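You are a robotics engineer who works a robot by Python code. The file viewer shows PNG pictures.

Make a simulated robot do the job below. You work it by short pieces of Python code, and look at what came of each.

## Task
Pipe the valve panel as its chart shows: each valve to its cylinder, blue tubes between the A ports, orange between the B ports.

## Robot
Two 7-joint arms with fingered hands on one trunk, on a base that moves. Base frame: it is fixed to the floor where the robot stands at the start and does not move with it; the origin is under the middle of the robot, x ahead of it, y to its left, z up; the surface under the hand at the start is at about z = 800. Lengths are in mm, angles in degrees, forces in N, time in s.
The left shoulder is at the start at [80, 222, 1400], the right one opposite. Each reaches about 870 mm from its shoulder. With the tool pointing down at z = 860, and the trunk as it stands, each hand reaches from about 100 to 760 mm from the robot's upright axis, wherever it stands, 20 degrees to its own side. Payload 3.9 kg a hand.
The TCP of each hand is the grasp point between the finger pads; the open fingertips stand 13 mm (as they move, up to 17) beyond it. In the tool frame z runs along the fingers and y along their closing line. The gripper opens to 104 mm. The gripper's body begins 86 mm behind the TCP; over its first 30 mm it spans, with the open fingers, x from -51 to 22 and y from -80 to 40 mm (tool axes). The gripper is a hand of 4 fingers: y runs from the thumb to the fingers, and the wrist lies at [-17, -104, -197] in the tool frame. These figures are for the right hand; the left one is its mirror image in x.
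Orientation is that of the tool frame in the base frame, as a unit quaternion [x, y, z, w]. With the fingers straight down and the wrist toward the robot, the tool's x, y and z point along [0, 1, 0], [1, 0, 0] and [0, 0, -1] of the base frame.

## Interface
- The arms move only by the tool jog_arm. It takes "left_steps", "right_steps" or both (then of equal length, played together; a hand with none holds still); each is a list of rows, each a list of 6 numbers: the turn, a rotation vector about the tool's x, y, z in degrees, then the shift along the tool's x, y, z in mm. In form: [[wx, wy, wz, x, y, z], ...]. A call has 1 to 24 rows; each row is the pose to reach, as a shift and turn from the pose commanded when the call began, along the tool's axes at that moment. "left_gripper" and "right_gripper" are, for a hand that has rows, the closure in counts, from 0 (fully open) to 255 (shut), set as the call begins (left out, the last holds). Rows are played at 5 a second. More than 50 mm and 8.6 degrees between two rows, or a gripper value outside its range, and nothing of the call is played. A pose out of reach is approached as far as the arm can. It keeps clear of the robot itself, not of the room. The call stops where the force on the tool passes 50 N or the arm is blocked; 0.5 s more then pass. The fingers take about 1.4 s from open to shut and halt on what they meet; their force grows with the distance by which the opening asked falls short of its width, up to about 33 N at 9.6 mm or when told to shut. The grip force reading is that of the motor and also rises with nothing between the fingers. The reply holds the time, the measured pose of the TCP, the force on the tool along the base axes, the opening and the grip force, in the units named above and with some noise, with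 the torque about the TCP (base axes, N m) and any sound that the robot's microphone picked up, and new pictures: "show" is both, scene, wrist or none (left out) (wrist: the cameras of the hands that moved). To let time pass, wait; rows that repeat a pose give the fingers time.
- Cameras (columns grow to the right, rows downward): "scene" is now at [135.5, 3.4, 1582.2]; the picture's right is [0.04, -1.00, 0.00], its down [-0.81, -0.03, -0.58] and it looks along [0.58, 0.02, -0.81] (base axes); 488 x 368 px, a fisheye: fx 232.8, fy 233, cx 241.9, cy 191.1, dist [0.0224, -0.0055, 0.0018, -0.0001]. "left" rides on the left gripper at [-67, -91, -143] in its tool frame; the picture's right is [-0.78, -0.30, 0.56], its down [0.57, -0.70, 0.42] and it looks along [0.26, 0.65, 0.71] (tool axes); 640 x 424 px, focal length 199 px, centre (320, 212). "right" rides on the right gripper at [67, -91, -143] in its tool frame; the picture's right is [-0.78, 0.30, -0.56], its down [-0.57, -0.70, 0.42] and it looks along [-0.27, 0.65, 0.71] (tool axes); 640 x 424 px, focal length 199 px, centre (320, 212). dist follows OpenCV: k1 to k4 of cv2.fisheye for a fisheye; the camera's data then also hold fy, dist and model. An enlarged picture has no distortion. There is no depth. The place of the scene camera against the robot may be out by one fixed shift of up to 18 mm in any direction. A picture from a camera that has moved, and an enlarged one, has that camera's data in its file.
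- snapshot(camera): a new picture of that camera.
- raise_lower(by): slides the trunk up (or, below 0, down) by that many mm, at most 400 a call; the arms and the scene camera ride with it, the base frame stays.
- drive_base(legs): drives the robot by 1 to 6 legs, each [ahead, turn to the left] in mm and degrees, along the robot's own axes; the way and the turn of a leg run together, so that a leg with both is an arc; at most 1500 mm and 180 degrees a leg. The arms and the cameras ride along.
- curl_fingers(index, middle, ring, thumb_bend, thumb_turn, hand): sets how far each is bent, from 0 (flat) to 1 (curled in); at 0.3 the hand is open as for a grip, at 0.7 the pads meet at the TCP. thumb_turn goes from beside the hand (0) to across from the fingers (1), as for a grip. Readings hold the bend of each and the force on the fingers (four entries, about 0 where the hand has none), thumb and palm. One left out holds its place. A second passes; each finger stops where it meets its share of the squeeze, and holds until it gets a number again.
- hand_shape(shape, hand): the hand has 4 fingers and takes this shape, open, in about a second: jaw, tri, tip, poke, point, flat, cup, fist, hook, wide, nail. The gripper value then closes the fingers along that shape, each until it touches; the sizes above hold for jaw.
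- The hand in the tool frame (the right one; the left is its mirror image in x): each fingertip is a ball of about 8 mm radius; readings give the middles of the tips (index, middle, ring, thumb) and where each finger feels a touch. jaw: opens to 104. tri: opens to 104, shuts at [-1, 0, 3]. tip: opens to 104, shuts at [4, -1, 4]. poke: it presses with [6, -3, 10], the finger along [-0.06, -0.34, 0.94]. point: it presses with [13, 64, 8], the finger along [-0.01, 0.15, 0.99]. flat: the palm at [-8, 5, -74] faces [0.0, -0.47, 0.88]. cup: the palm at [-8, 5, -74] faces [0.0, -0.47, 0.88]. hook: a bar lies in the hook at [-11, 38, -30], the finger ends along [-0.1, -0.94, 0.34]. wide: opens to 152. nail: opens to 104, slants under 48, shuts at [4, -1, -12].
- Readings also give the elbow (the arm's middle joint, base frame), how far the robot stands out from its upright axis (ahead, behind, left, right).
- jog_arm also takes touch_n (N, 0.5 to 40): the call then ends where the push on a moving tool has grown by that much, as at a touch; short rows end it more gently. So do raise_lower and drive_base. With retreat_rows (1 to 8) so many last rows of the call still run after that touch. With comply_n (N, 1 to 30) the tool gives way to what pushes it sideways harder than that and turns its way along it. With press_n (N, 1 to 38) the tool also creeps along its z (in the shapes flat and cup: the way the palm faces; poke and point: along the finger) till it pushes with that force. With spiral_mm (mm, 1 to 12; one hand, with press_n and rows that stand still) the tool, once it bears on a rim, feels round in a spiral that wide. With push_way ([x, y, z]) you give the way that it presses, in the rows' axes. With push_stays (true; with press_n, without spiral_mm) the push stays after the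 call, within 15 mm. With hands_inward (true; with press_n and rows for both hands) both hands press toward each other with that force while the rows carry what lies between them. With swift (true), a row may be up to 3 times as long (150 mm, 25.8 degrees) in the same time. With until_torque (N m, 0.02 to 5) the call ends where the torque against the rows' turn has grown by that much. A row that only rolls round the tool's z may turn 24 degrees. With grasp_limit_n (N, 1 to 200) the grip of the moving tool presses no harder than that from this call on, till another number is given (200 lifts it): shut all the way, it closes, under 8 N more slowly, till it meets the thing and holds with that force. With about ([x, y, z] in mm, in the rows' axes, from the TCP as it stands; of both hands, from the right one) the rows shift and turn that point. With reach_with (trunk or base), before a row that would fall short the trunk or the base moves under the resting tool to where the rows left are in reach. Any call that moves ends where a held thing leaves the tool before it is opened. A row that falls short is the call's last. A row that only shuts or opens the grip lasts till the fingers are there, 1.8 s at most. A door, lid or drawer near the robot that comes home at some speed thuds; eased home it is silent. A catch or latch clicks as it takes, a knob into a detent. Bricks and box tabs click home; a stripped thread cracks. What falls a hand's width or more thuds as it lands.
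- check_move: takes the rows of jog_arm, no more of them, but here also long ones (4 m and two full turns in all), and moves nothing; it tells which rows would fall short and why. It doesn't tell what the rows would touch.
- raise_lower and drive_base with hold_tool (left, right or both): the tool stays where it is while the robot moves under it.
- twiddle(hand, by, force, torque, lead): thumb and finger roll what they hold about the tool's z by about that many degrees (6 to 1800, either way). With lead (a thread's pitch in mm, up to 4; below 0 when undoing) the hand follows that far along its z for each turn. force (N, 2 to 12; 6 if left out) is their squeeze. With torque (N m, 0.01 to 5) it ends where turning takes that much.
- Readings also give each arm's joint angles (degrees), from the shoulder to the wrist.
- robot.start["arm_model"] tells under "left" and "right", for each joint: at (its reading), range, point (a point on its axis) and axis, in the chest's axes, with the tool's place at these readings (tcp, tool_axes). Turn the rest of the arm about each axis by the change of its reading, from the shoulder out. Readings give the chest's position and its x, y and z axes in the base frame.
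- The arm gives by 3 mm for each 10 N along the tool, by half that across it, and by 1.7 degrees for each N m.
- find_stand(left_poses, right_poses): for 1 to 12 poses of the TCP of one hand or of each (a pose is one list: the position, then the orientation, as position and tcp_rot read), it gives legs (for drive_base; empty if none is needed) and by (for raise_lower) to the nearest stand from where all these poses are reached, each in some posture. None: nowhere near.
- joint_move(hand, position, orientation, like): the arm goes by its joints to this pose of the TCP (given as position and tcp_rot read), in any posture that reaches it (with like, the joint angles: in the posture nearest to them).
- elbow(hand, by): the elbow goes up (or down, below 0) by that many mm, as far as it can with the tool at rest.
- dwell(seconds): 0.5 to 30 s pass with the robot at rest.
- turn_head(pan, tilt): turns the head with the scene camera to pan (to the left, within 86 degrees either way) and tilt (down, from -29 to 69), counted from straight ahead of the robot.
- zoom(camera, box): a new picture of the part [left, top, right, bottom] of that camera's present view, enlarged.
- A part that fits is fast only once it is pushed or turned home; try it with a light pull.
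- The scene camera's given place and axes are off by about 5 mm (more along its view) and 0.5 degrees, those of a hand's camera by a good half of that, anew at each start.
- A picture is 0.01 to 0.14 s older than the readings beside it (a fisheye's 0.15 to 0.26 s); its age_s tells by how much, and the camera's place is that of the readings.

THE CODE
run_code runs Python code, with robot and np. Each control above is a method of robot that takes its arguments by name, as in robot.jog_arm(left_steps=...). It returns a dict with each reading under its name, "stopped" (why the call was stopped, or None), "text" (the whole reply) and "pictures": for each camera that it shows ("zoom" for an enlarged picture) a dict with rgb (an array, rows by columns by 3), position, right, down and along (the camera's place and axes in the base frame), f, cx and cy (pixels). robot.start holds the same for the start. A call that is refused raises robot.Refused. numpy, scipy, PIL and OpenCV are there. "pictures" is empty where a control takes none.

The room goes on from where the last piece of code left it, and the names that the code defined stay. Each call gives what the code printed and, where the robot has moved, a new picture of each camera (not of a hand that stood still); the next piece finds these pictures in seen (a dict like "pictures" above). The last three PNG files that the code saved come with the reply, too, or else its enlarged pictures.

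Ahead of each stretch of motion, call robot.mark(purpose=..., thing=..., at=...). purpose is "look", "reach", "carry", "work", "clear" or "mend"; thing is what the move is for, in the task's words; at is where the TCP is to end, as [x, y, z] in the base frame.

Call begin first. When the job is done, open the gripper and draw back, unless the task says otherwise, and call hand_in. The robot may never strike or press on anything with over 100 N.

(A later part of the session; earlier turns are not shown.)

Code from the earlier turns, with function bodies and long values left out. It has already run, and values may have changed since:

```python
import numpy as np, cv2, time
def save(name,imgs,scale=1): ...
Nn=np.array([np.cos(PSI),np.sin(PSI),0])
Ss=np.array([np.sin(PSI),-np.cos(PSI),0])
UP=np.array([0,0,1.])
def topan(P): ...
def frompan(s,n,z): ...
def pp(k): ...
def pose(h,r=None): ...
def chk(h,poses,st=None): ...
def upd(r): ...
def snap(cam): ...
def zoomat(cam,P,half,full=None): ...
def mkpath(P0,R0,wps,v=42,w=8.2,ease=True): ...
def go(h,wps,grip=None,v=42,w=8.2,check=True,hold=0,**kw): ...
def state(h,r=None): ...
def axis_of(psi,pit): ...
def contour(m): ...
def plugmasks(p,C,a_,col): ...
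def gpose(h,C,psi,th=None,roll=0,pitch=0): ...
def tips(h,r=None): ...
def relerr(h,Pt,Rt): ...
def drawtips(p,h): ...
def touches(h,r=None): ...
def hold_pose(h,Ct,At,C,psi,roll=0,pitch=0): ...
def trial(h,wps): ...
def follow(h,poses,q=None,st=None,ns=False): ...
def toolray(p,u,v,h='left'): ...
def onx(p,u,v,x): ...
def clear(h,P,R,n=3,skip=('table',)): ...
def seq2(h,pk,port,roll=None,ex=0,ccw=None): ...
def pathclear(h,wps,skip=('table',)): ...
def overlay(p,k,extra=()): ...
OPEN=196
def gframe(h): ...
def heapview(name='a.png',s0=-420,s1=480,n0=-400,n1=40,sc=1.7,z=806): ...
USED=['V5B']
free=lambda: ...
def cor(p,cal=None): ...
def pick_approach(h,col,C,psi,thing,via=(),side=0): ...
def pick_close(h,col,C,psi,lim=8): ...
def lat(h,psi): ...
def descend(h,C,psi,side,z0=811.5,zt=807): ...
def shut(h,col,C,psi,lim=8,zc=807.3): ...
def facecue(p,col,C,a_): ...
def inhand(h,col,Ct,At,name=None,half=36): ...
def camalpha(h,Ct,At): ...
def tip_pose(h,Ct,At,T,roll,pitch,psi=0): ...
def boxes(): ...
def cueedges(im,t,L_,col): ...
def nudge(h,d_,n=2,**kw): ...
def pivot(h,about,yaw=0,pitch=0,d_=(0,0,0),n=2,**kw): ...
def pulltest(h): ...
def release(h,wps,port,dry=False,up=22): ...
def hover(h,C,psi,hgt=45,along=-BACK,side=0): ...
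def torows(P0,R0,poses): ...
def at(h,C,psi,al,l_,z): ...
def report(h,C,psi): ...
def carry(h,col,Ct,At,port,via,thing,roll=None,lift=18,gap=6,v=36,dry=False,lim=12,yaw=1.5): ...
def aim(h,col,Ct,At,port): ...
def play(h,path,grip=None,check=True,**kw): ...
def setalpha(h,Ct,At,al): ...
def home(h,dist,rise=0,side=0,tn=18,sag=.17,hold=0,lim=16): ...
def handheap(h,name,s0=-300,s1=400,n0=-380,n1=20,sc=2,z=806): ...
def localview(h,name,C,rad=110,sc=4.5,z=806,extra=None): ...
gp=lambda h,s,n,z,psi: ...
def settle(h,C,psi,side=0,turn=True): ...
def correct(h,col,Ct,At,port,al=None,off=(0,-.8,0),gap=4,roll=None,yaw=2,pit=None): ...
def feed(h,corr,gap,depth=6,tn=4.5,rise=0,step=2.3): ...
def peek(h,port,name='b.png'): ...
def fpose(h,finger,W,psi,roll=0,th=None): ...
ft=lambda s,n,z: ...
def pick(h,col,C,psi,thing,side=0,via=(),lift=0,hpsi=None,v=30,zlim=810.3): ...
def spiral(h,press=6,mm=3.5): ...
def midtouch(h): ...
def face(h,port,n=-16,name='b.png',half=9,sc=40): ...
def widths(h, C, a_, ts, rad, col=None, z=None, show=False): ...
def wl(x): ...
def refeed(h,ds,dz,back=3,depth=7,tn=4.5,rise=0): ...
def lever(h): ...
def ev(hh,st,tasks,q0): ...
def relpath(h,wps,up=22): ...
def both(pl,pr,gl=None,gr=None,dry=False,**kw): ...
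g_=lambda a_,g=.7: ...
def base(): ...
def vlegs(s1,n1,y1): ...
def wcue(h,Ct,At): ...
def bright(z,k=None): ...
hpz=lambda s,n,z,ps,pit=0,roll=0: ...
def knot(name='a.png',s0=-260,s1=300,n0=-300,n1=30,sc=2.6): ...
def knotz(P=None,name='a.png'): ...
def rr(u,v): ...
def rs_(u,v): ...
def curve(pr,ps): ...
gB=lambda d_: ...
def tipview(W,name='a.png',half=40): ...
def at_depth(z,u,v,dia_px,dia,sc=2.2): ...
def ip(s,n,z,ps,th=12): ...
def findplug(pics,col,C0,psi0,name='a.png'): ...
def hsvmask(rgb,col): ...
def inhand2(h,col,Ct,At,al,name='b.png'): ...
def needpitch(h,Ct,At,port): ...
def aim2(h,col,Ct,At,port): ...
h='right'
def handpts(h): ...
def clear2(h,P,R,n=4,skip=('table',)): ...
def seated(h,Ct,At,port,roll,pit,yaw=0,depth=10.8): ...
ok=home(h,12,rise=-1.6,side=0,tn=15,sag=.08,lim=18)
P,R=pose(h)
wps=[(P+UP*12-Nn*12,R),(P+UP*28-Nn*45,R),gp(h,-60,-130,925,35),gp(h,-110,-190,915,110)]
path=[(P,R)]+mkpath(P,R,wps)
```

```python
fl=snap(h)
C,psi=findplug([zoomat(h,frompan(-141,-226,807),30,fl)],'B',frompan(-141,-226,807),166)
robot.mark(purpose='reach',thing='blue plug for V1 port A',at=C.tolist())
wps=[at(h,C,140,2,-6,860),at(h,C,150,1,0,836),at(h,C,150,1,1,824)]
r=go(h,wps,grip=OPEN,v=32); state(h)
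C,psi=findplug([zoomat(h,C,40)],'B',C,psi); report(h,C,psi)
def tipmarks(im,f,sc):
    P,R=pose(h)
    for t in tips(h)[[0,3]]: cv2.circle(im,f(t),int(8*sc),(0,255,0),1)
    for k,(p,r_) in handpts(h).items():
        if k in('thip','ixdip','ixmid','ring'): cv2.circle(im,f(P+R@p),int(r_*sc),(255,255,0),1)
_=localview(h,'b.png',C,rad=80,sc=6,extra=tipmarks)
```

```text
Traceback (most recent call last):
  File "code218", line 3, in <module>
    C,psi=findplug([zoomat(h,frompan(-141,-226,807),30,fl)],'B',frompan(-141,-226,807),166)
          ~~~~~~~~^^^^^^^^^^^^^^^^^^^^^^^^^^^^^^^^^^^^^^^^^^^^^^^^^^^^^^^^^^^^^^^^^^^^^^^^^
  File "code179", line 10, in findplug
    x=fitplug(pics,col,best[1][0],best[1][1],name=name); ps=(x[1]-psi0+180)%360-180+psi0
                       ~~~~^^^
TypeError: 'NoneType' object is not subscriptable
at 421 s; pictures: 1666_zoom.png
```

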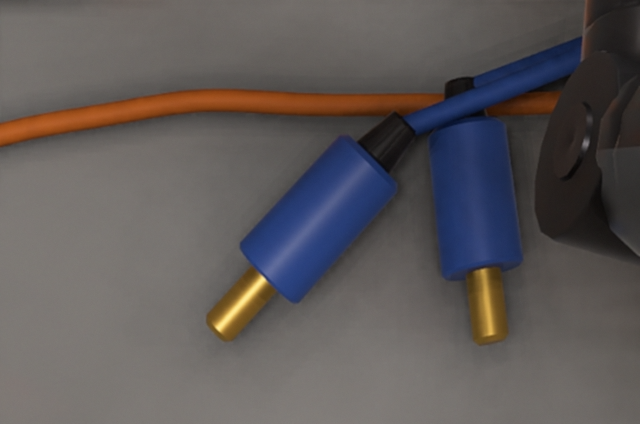

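```python
C=frompan(-141.2,-226.3,807); psi=166.4
robot.mark(purpose='reach',thing='blue plug for V1 port A',at=C.tolist())
wps=[at(h,C,140,2,-6,860),at(h,C,150,1,0,836),at(h,C,150,1,1,824)]
r=go(h,wps,grip=OPEN,v=32); state(h)
report(h,C,psi)
def tipmarks(im,f,sc):
    P,R=pose(h)
    for t in tips(h)[[0,3]]: cv2.circle(im,f(t),int(8*sc),(0,255,0),1)
    for k,(p,r_) in handpts(h).items():
        if k in('thip','ixdip','ixmid','ring'): cv2.circle(im,f(P+R@p),int(r_*sc),(255,255,0),1)
_=localview(h,'b.png',C,rad=80,sc=6,extra=tipmarks)
```

```text
t 422.9 tcp [-143.3 -229.1  810.8] F(s,n,z) [ 0.5  0.  -0.8] w 22.8 gf 0.2 ff [0.0, 0.0, 0.1, 0.1, 0.0, 0.0]
  tips [[9.0, 18.5, -10.3], [-10.7, -3.9, -45.2], [-30.1, -6.9, -53.7], [-0.4, -20.5, -13.1]] q [-19  68 -47  96 -15   7  89] elbow [ 160.3 -363.  1258.7]
  | right joints allow a turn about the tool's z of: [170.0, -360.0]
tips z [822.2 824.3] lat [ 20.1 -18.1] along [-3.7  8.7] None [0.0, 0.0, 0.1, 0.1, 0.0, 0.0]
at 423 s; pictures: scene, right, b.png
```

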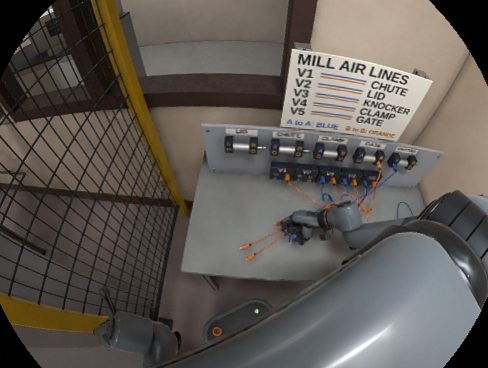

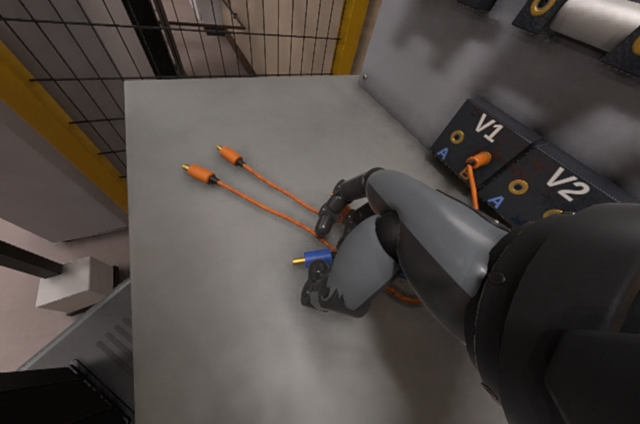

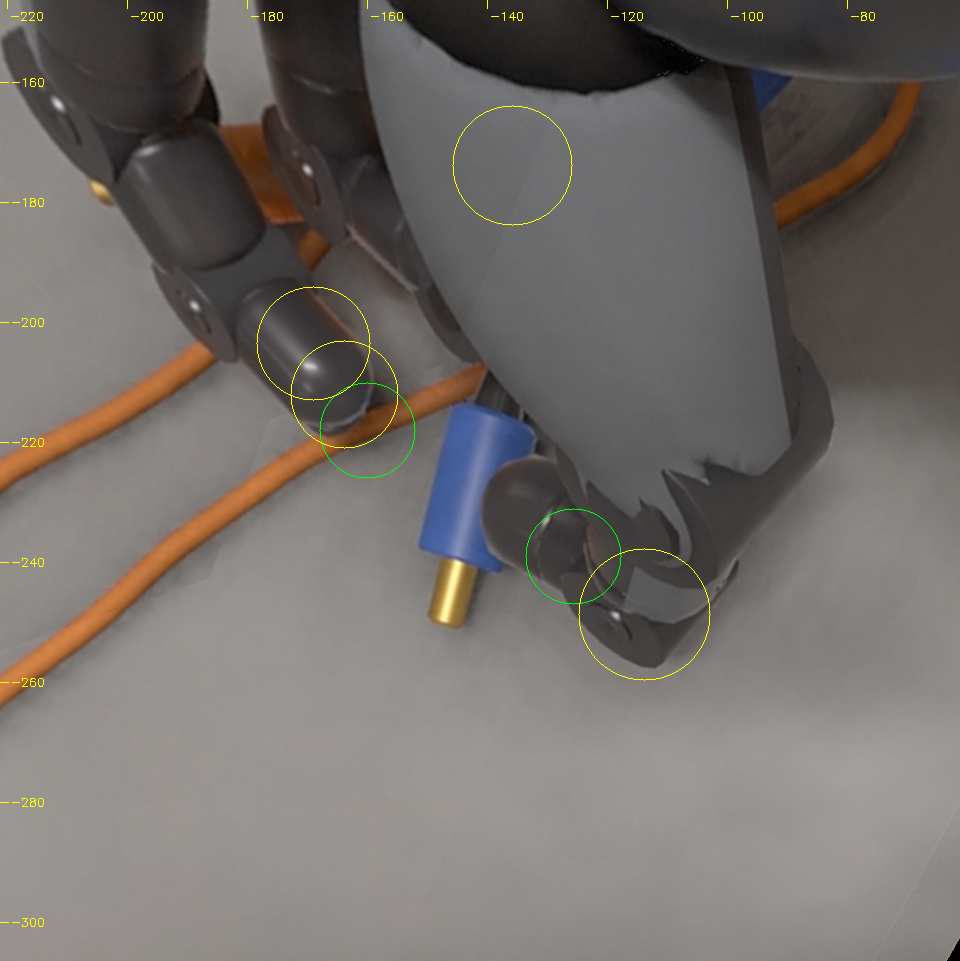

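```python
path=[at(h,C,150,1,1,818),at(h,C,150,1,1,813.5),at(h,C,154,-1.5,.5,813),at(h,C,159,-4,0,813),at(h,C,163,-6,0,813)]
r=play(h,path,touch_n=4); state(h); report(h,C,psi)
_=localview(h,'b.png',C,rad=80,sc=6,extra=tipmarks)
try: C,psi=findplug([zoomat(h,C,40)],'B',C,psi); report(h,C,psi)
except Exception as e: print(e)
```

```text
t 424.4 tcp [-139.8 -218.6  800.8] F(s,n,z) [0.4 0.  0. ] w 22.8 gf 0.0 ff [0.0, 0.0, 0.1, 0.0, 0.0, 0.1]
  tips [[9.0, 18.5, -10.3], [-10.7, -3.9, -45.2], [-30.1, -6.9, -53.7], [-0.4, -20.5, -13.1]] q [ -7  70 -59  88 -18  17  88] elbow [ 138.1 -322.4 1257.5]
  | right joints allow a turn about the tool's z of: [180.0, -360.0]
tips z [812.1 814.5] lat [ 20.3 -19.7] along [-10.4  -6.7] None [0.0, 0.0, 0.1, 0.0, 0.0, 0.1]
plug [-141.9 -225.8  806.9] 169.4 26.2
tips z [812.1 814.5] lat [ 18.9 -20.8] along [-11.1  -5.3] None [0.0, 0.0, 0.1, 0.0, 0.0, 0.1]
at 424 s; pictures: scene, right, b.png, a.png
```

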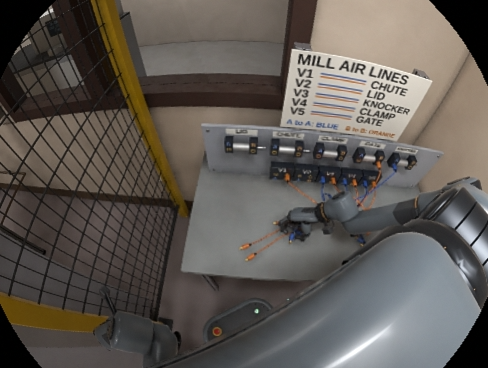

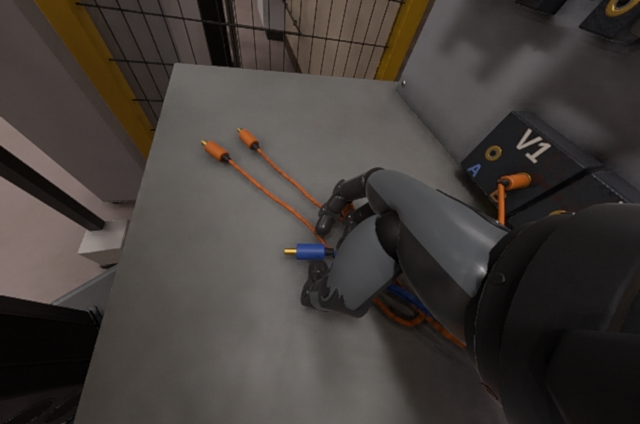

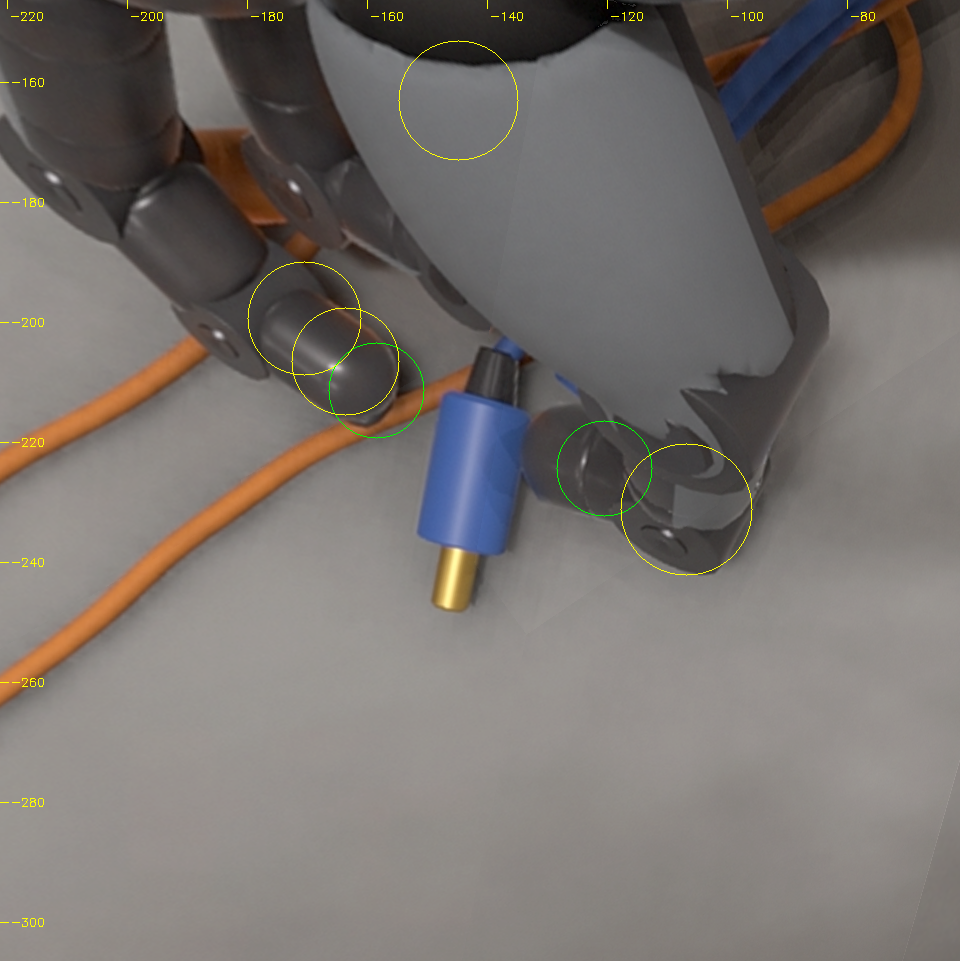

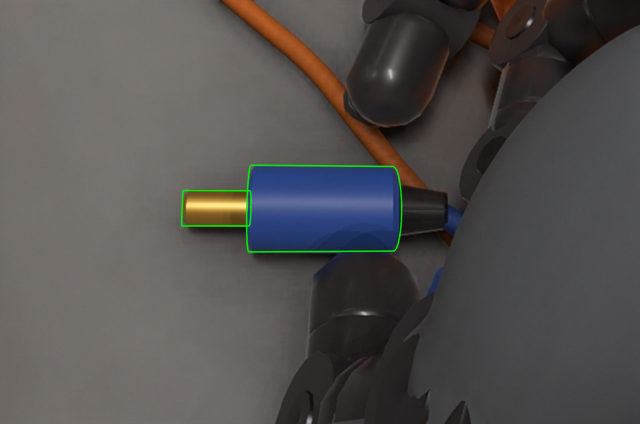

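```python
z=settle(h,C,psi,side=-1)
print(z)
if z<811.0:
    Ct,At,C,psi=shut(h,'B',C,psi)
else: tipview(C)
```

```text
STOPPED: stopped in row 5 (right hand): the force on the tool changed by as much as was asked; the commanded pose now lies on the row's line, as far along as the tool got
tips z [811.9 813. ] lat [ 19.2 -21.8] along [-7.8 -6.3] None [0.0, 0.1, 0.0, 0.0, 0.1, 0.0]
812.5259588491635
at 426 s; pictures: scene, right, a.png
```

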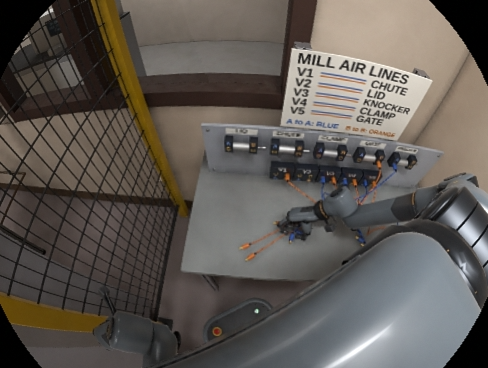

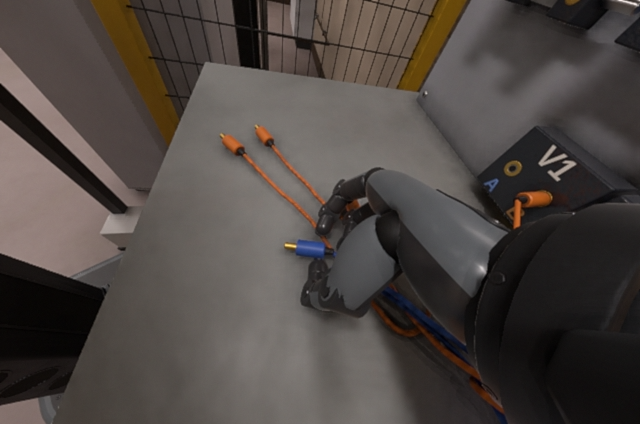

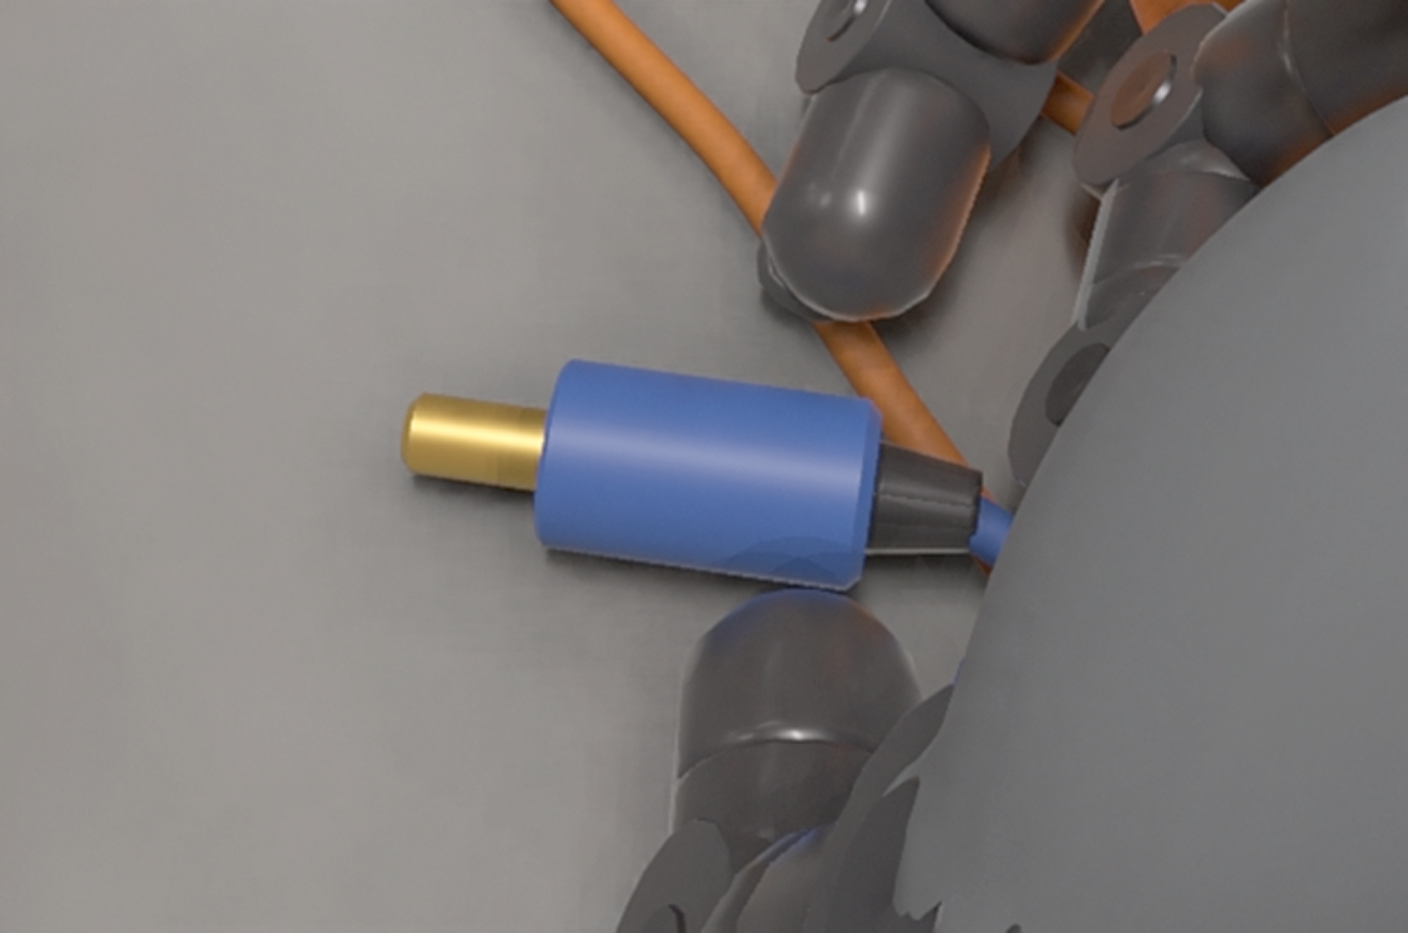

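```python
robot.mark(purpose='mend',thing='blue plug drawn clear of the orange tube',at=frompan(-136,-241,801).tolist())
P,R=pose(h)
r=upd(robot.jog_arm(right_steps=[np.r_[0,0,0,R.T@(axis_of(psi,0)*2+UP*.3)].tolist()]*2,right_gripper=255,grasp_limit_n=4)); state(h); print(touches(h))
P,R=pose(h); d_=Ss*6-Nn*21
rows=[np.r_[0,0,0,R.T@(d_*k+UP*u)].tolist() for k,u in((.2,1.5),(.6,2),(1,0))]
r=upd(robot.jog_arm(right_steps=rows)); state(h); print(touches(h))
C=C+d_
C,psi=findplug([zoomat(h,C,40)],'B',C,psi); report(h,C,psi)
```

```text
t 426.8 tcp [-139.4 -223.   798.8] F(s,n,z) [ 0.1 -0.   0. ] w 9.2 gf 3.7 ff [1.6, 0.0, 0.0, 0.0, 1.3, 0.0]
  tips [[7.6, 8.9, -11.0], [-10.7, -3.9, -45.2], [-30.1, -6.9, -53.7], [0.1, -15.9, -13.3]] q [ -4  70 -60  86 -24  22  89] elbow [ 138.7 -317.8 1256. ]
  | right joints allow a turn about the tool's z of: [180.0, -360.0]
[[-144.6, -222.2, 809.7], None, None, [-131.0, -223.5, 809.4]]
t 427.8 tcp [-135.6 -244.9  799.7] F(s,n,z) [0.1 0.5 0.5] w 7.0 gf 3.5 ff [4.1, 0.1, 0.0, 0.0, 4.1, 0.0]
  tips [[8.0, 9.2, -10.7], [-10.6, -2.6, -53.9], [-30.0, -6.1, -61.6], [-0.3, -14.4, -13.1]] q [ -8  71 -58  89 -23  20  87] elbow [ 143.2 -327.5 1260.3]
  | right joints allow a turn about the tool's z of: [180.0, -360.0]
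[[-139.7, -244.5, 811.4], None, None, [-126.9, -245.2, 810.8]]
plug [-138.3 -246.9  806.9] 172.7 31.7
tips z [811.9 812.7] lat [  8.3 -16.8] along [-2.8 -3.2] [[-139.7, -244.5, 811.4], None, None, [-126.9, -245.2, 810.8]] [4.1, 0.1, 0.0, 0.0, 4.1, 0.0]
at 428 s; pictures: scene, right, a.png
```

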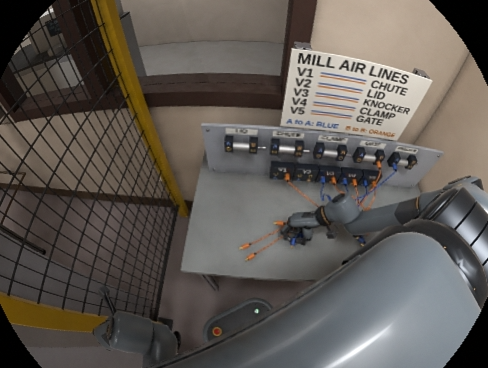

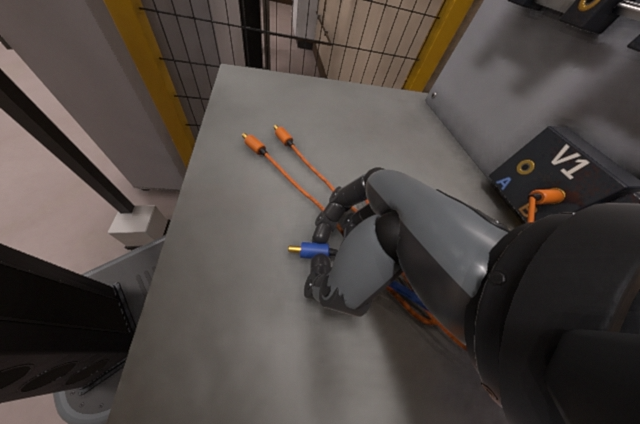

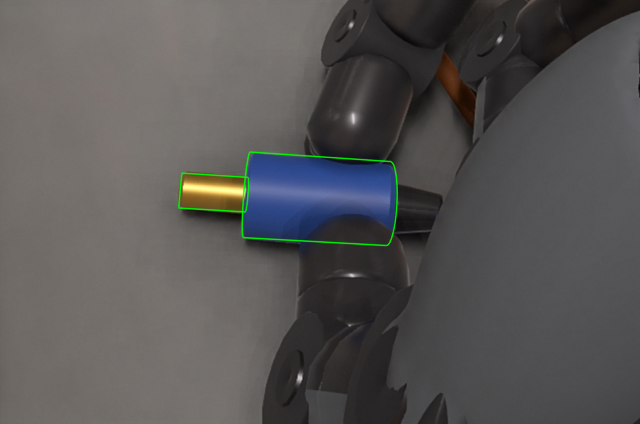

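```python
P,R=pose(h); C=frompan(*(topan(midtouch(h))))+axis_of(psi,0)*3-UP*1
Ct=R.T@(C-P); At=R.T@axis_of(psi,0)
Ct,At=inhand2(h,'B',Ct,At,camalpha(h,Ct,At),name='c.png')
print(Ct,At,camalpha(h,Ct,At))
fs=snap('scene')
z1=zoomat('scene',frompan(50,-105,815),31,fs); save('a.png',[g_(z1['rgb'],.8)],2.6)
```

```text
C [-136.3 -247.4  812.2] psi 173.4 pit -0.5 cost 30.9 tip [-138.9 -269.9  812. ] pinch at -2.9
[  7.3  -1.5 -10.4] [ 0.8 -0.3  0.4] 4.1073204987736744
at 428 s; pictures: c.png, a.png
```

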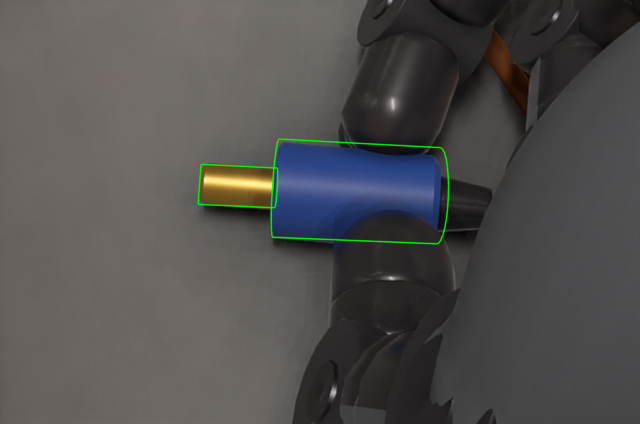

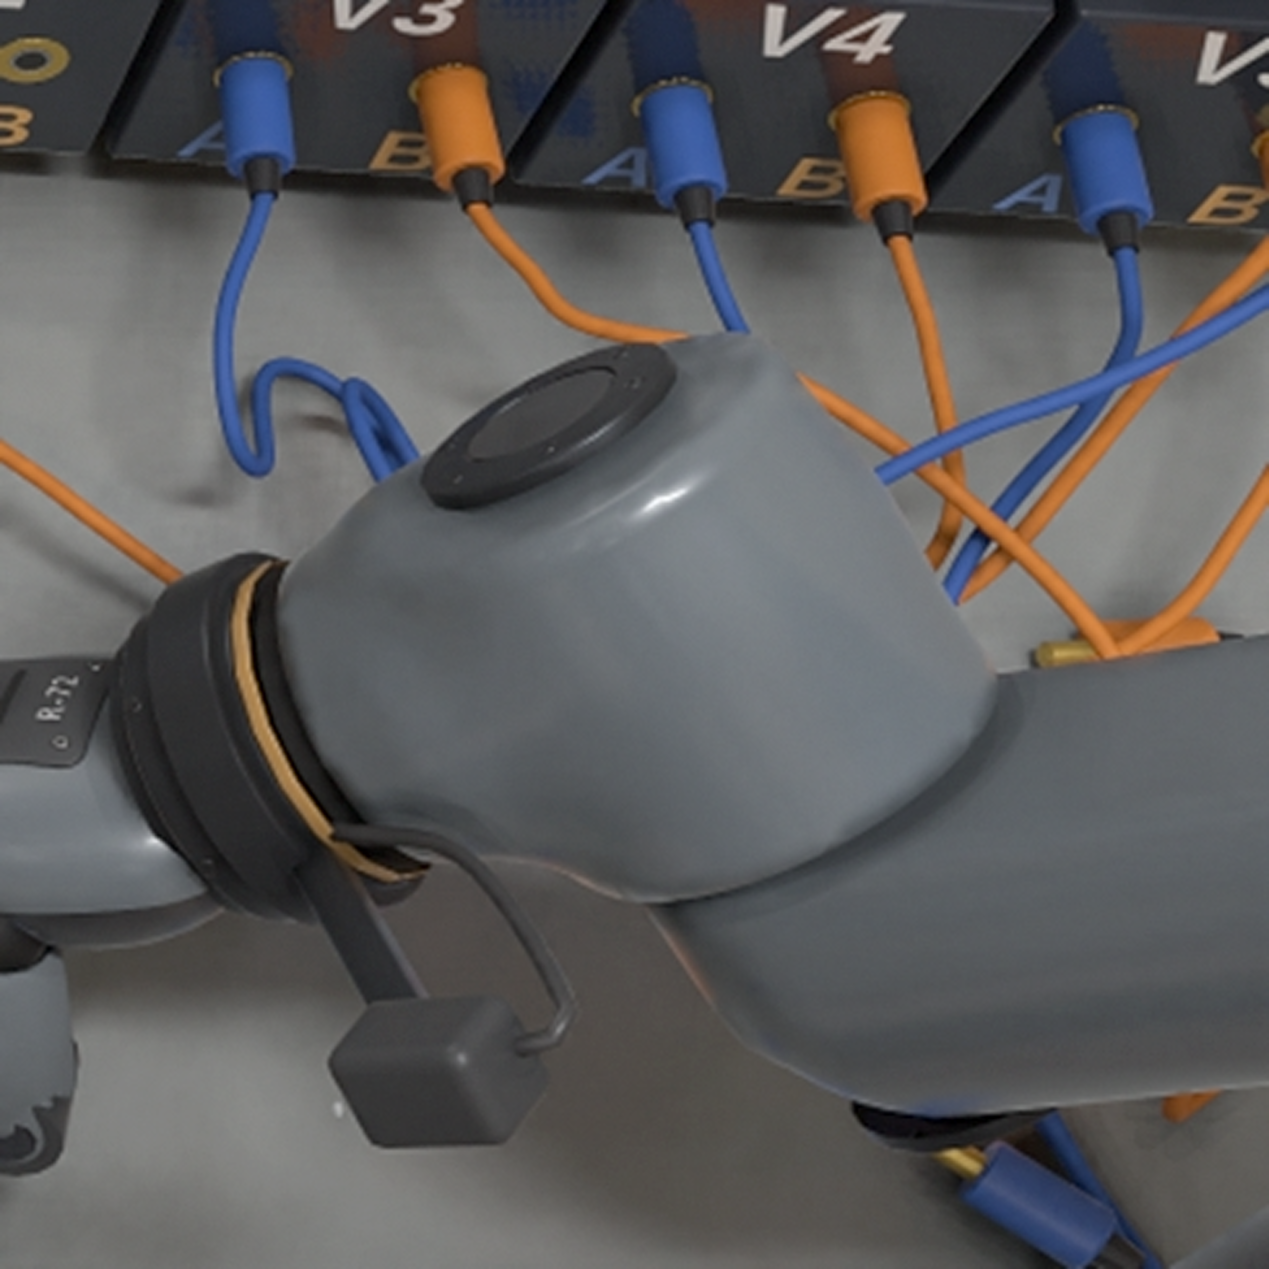

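```python
wcue(h,Ct,At); wcue(h,Ct,At); print(tips(h)[[0,3],2])
```

```text
width cue: body z 808.9 pin z 760.8 cam [ -69.9 -281.2  968.2] level alpha -7.4 midtouch [-133.3 -244.9  811.1]
width cue: body z 808.9 pin z 760.7 cam [ -69.9 -281.2  968.2] level alpha -7.4 midtouch [-133.3 -244.9  811.1]
[811.9 812.7]
at 428 s; pictures: 1699_zoom.png, 1701_zoom.png
```

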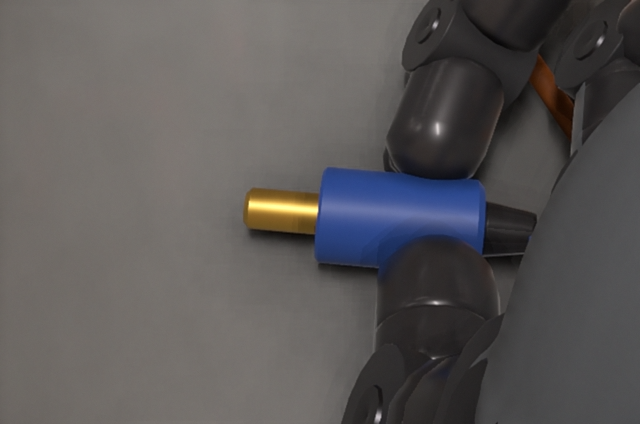

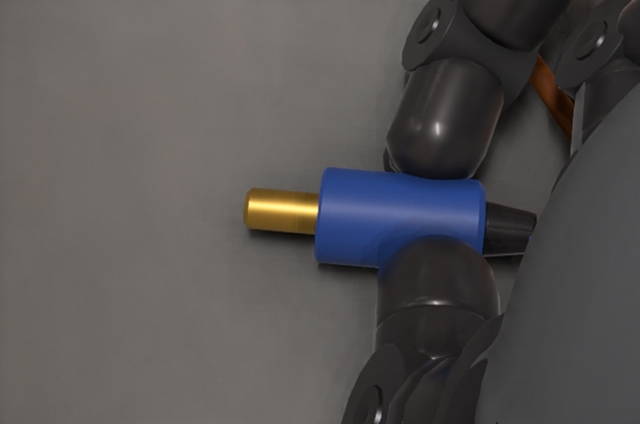

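```python
P,R=pose(h); a_=axis_of(173,0)
r=upd(robot.jog_arm(right_steps=[np.r_[0,0,0,R.T@(-UP*1.2)].tolist(),np.r_[0,0,0,R.T@(-UP*1.5)].tolist()],right_gripper=212))
P,R=pose(h)
rows=[np.r_[0,0,0,R.T@(-a_*2.2*min(1,k/2)-UP*1.8*k)].tolist() for k in(1,2,3,4)]
r=upd(robot.jog_arm(right_steps=rows,touch_n=3))
C,psi=findplug([zoomat(h,frompan(-138,-247,807),40)],'B',frompan(-138,-247,807),173); report(h,C,psi)
if tips(h)[[0,3],2].mean()<810.5: Ct,At,C,psi=shut(h,'B',C,psi)
```

```text
STOPPED: stopped in row 4 (right hand): the force on the tool changed by as much as was asked; the commanded pose now lies on the row's line, as far along as the tool got
plug [-137.7 -235.8  806.9] 179.3 12.2
tips z [807.9 809.3] lat [ 13.3 -20.8] along [2.7 9.6] [None, None, None, [-121.5, -240.6, 799.2]] [0.1, 0.2, 0.0, 0.1, 0.7, 0.1]
t 432.1 tcp [-133.8 -241.4  794.4] F(s,n,z) [0.5 0.4 3.3] w 9.3 gf 8.2 ff [6.0, 0.1, 0.0, 0.0, 8.6, 0.0]
  tips [[8.3, 10.2, -11.6], [-10.8, -2.9, -56.6], [-29.6, -5.5, -63.1], [0.2, -14.2, -14.0]] q [ -8  70 -58  87 -23  21  87] elbow [ 141.4 -329.4 1256.2]
  | right joints allow a turn about the tool's z of: [180.0, -360.0]
[[-140.0, -239.9, 807.3], None, None, [-126.2, -241.8, 803.6]]
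plug [-135.3 -235.7  807.2] 178.0 21.5
[  1.1   2.8 -13.8] [0.823, -0.41, 0.392]
at 432 s; pictures: scene, right, a.png, b.png
```

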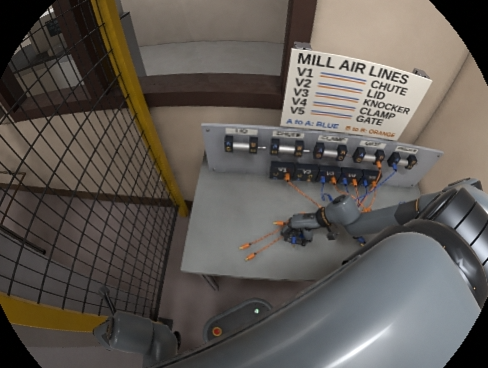

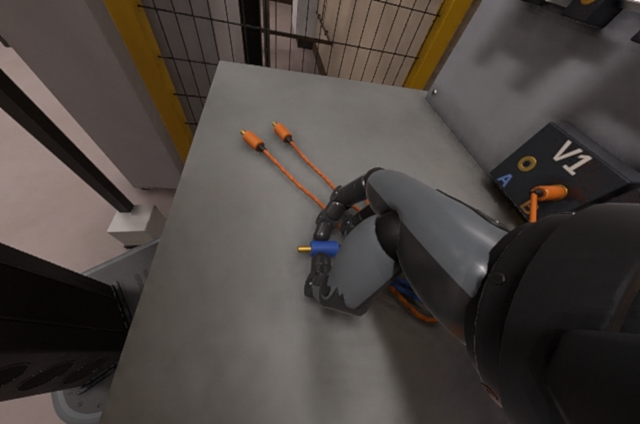

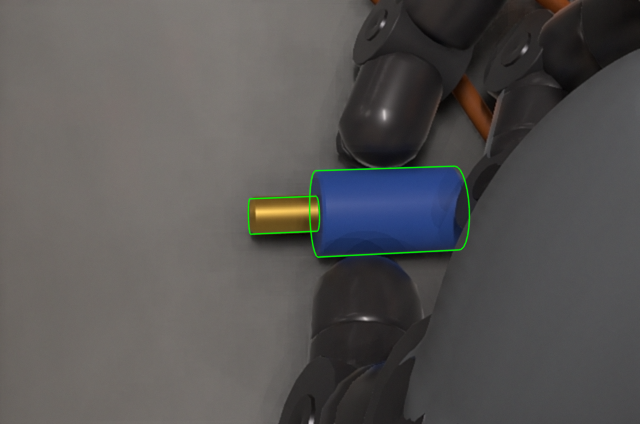

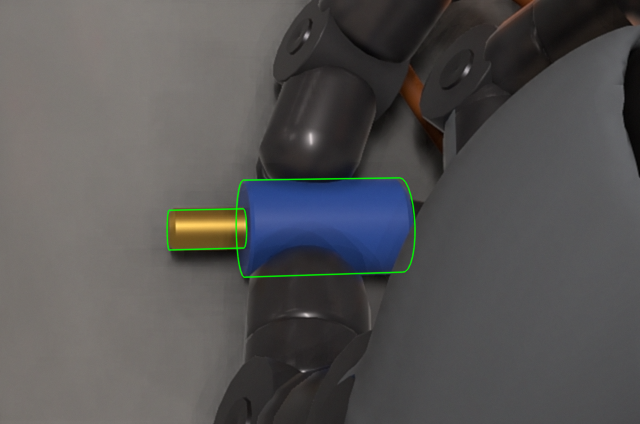

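```python
P,R=pose(h); a_=axis_of(176,0); l_=lat(h,176)
rows=[np.r_[0,0,0,R.T@v].tolist() for v in(UP*2,UP*3-a_*3+l_*.5,UP*3-a_*8+l_*1.2,UP*3-a_*11+l_*1.5)]
r=upd(robot.jog_arm(right_steps=rows,right_gripper=210))
C,psi=findplug([zoomat(h,C,40)],'B',C,psi); report(h,C,psi)
```

```text
plug [-134.6 -234.3  807. ] 177.7 9.8
tips z [811.  810.7] lat [ 16.7 -17.9] along [-8.5 -2. ] None [0.0, 0.0, 0.0, 0.0, 0.1, 0.0]
at 434 s; pictures: scene, right, a.png
```

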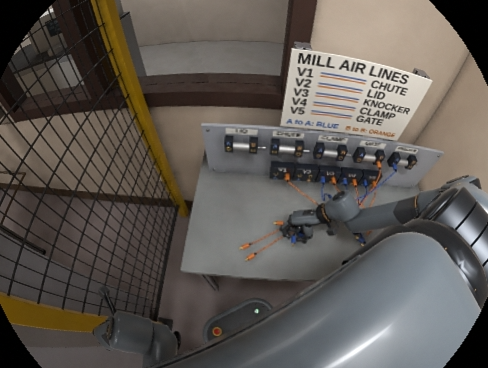

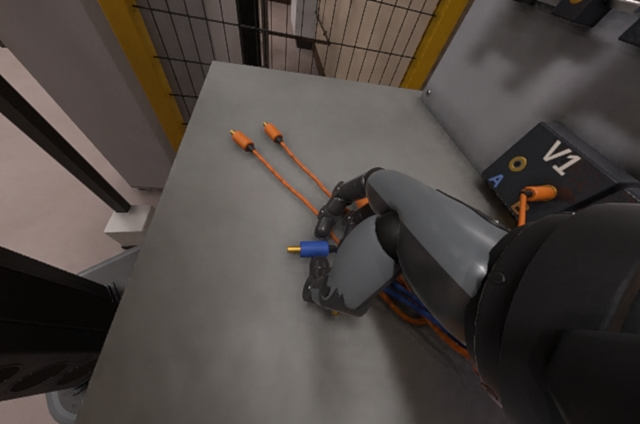

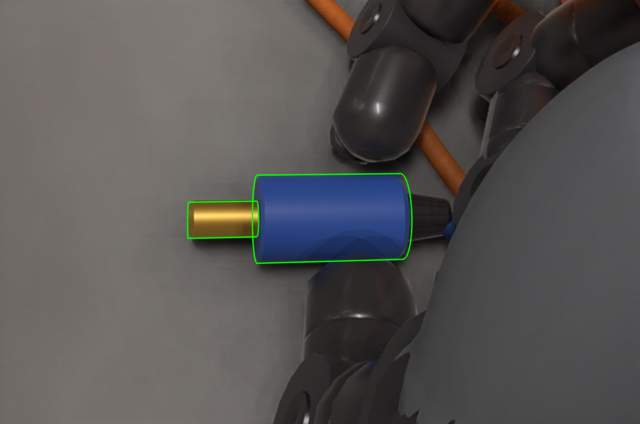

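```python
z=settle(h,C,psi-2,side=-1)
print(z)
if z<810.4:
    Ct,At,C,psi=shut(h,'B',C,psi)
else: tipview(C)
```

```text
STOPPED: stopped in row 4 (right hand): the force on the tool changed by as much as was asked; the commanded pose now lies on the row's line, as far along as the tool got
tips z [808. 811.] lat [ 17.4 -17.8] along [-6.6 -5.3] None [0.0, 0.1, 0.0, 0.0, 0.0, 0.0]
809.4556036316357
t 437.5 tcp [-134.4 -229.   796.1] F(s,n,z) [-0.6 -0.3  4.2] w 7.8 gf 7.9 ff [6.7, 0.1, 0.0, 0.0, 8.3, 0.0]
  tips [[8.4, 8.9, -11.6], [-11.0, -2.7, -56.8], [-29.7, -6.0, -63.0], [-0.1, -13.7, -13.0]] q [ -1  71 -64  83 -26  26  88] elbow [ 127.  -307.7 1257.3]
  | right joints allow a turn about the tool's z of: [170.0, -360.0]
[[-139.3, -228.0, 809.7], None, None, [-126.1, -227.9, 807.1]]
plug [-133.6 -233.7  807.2] 178.6 15.5
[ 8.1 -3.3 -8.3] [0.858, -0.314, 0.406]
at 437 s; pictures: scene, right, b.png
```

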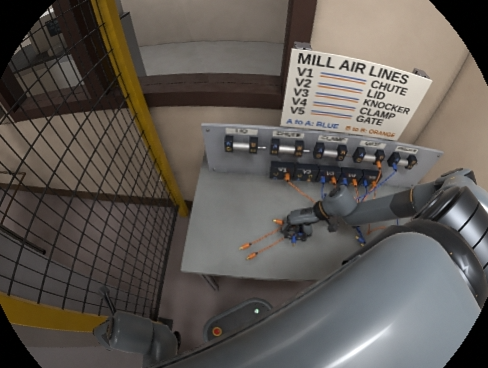

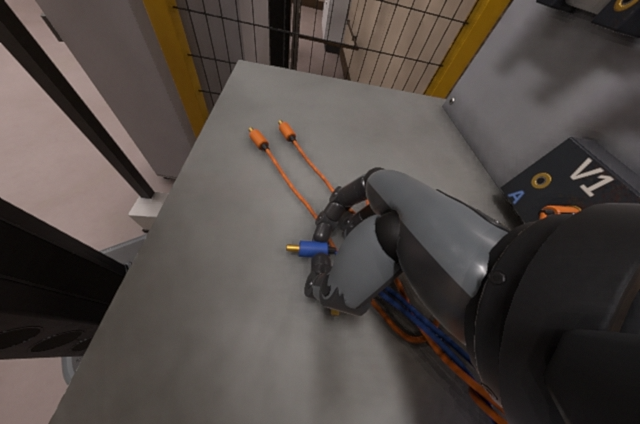

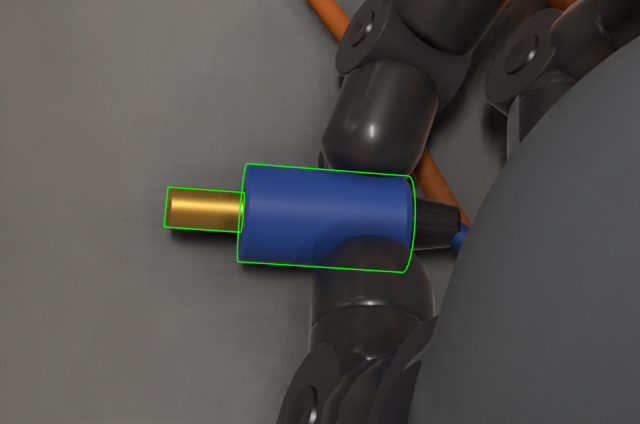

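```python
P,R=pose(h)
wps=[(P+UP*16,R),hold_pose(h,Ct,At,frompan(-160,-205,848),135),hold_pose(h,Ct,At,frompan(-195,-165,858),102)]
path=mkpath(P,R,wps,v=30); print(len(path),chk(h,path))
robot.mark(purpose='carry',thing='blue plug to V1 port A',at=(pp('V1A')-Nn*30).tolist())
r=play(h,path,grip=255,check=False,grasp_limit_n=12); state(h)
if not r['stopped']:
    r=go(h,[hold_pose(h,Ct,At,frompan(-258,-130,858),92)],v=10,touch_n=3.5); state(h)
print(touches(h))
heapview('a.png',-340,260,-340,30,2.4)
```

```text
11 ok
t 440.1 tcp [-190.6 -162.9  847. ] F(s,n,z) [-0.2  1.2  0.3] w 6.0 gf 11.7 ff [10.6, 0.1, 0.0, 0.0, 10.1, 0.0]
  tips [[7.9, 8.7, -12.4], [-10.8, -2.1, -57.5], [-30.3, -5.4, -64.3], [-2.2, -14.1, -12.8]] q [-29  45 -29 108 -18 -35 107] elbow [ 133.  -454.1 1187.8]
  | right joints allow a turn about the tool's z of: [130.0, -330.0]
t 443.4 tcp [-254.9 -131.   847.4] F(s,n,z) [0.9 0.3 0.1] w 6.0 gf 12.0 ff [10.6, 0.0, 0.0, 0.0, 10.1, 0.0]
  tips [[7.9, 8.7, -12.4], [-10.8, -2.1, -57.5], [-30.3, -5.4, -64.3], [-2.2, -14.1, -12.8]] q [-18  34 -32 103 -20 -49 109] elbow [  74.1 -436.8 1134.4]
  | right joints allow a turn about the tool's z of: [130.0, -340.0]
[[-254.4, -125.9, 858.6], None, None, [-254.1, -138.6, 857.0]]
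at 443 s; pictures: scene, right, a.png
```

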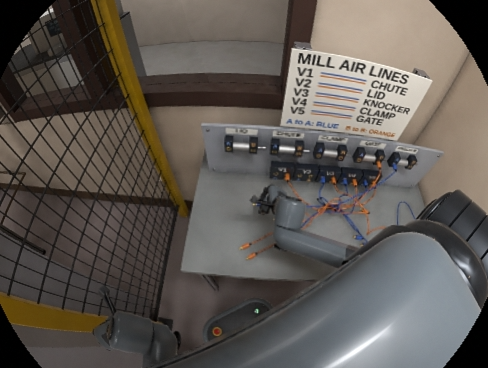

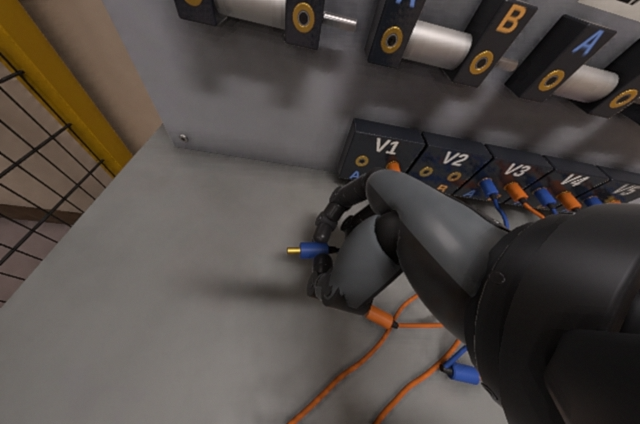

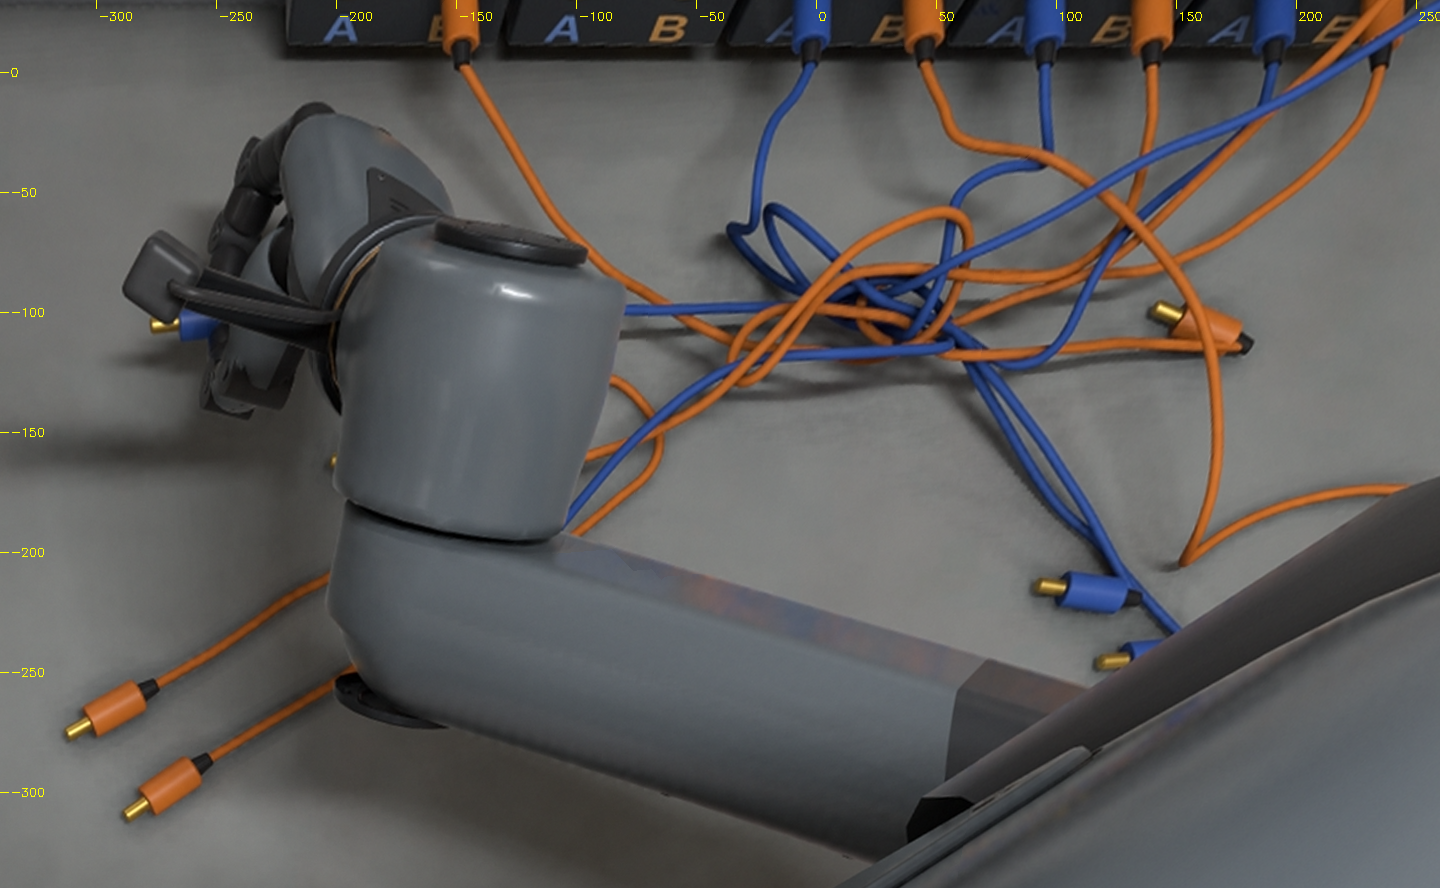

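```python
fs=snap('scene')
z1=zoomat('scene',frompan(15,-105,815),18,fs); save('a.png',[g_(z1['rgb'],.8)],2.8)
z2=zoomat('scene',frompan(100,-170,810),24,fs); save('b.png',[g_(z2['rgb'],.8)],2.6)
```

```text
at 443 s; pictures: a.png, b.png
```

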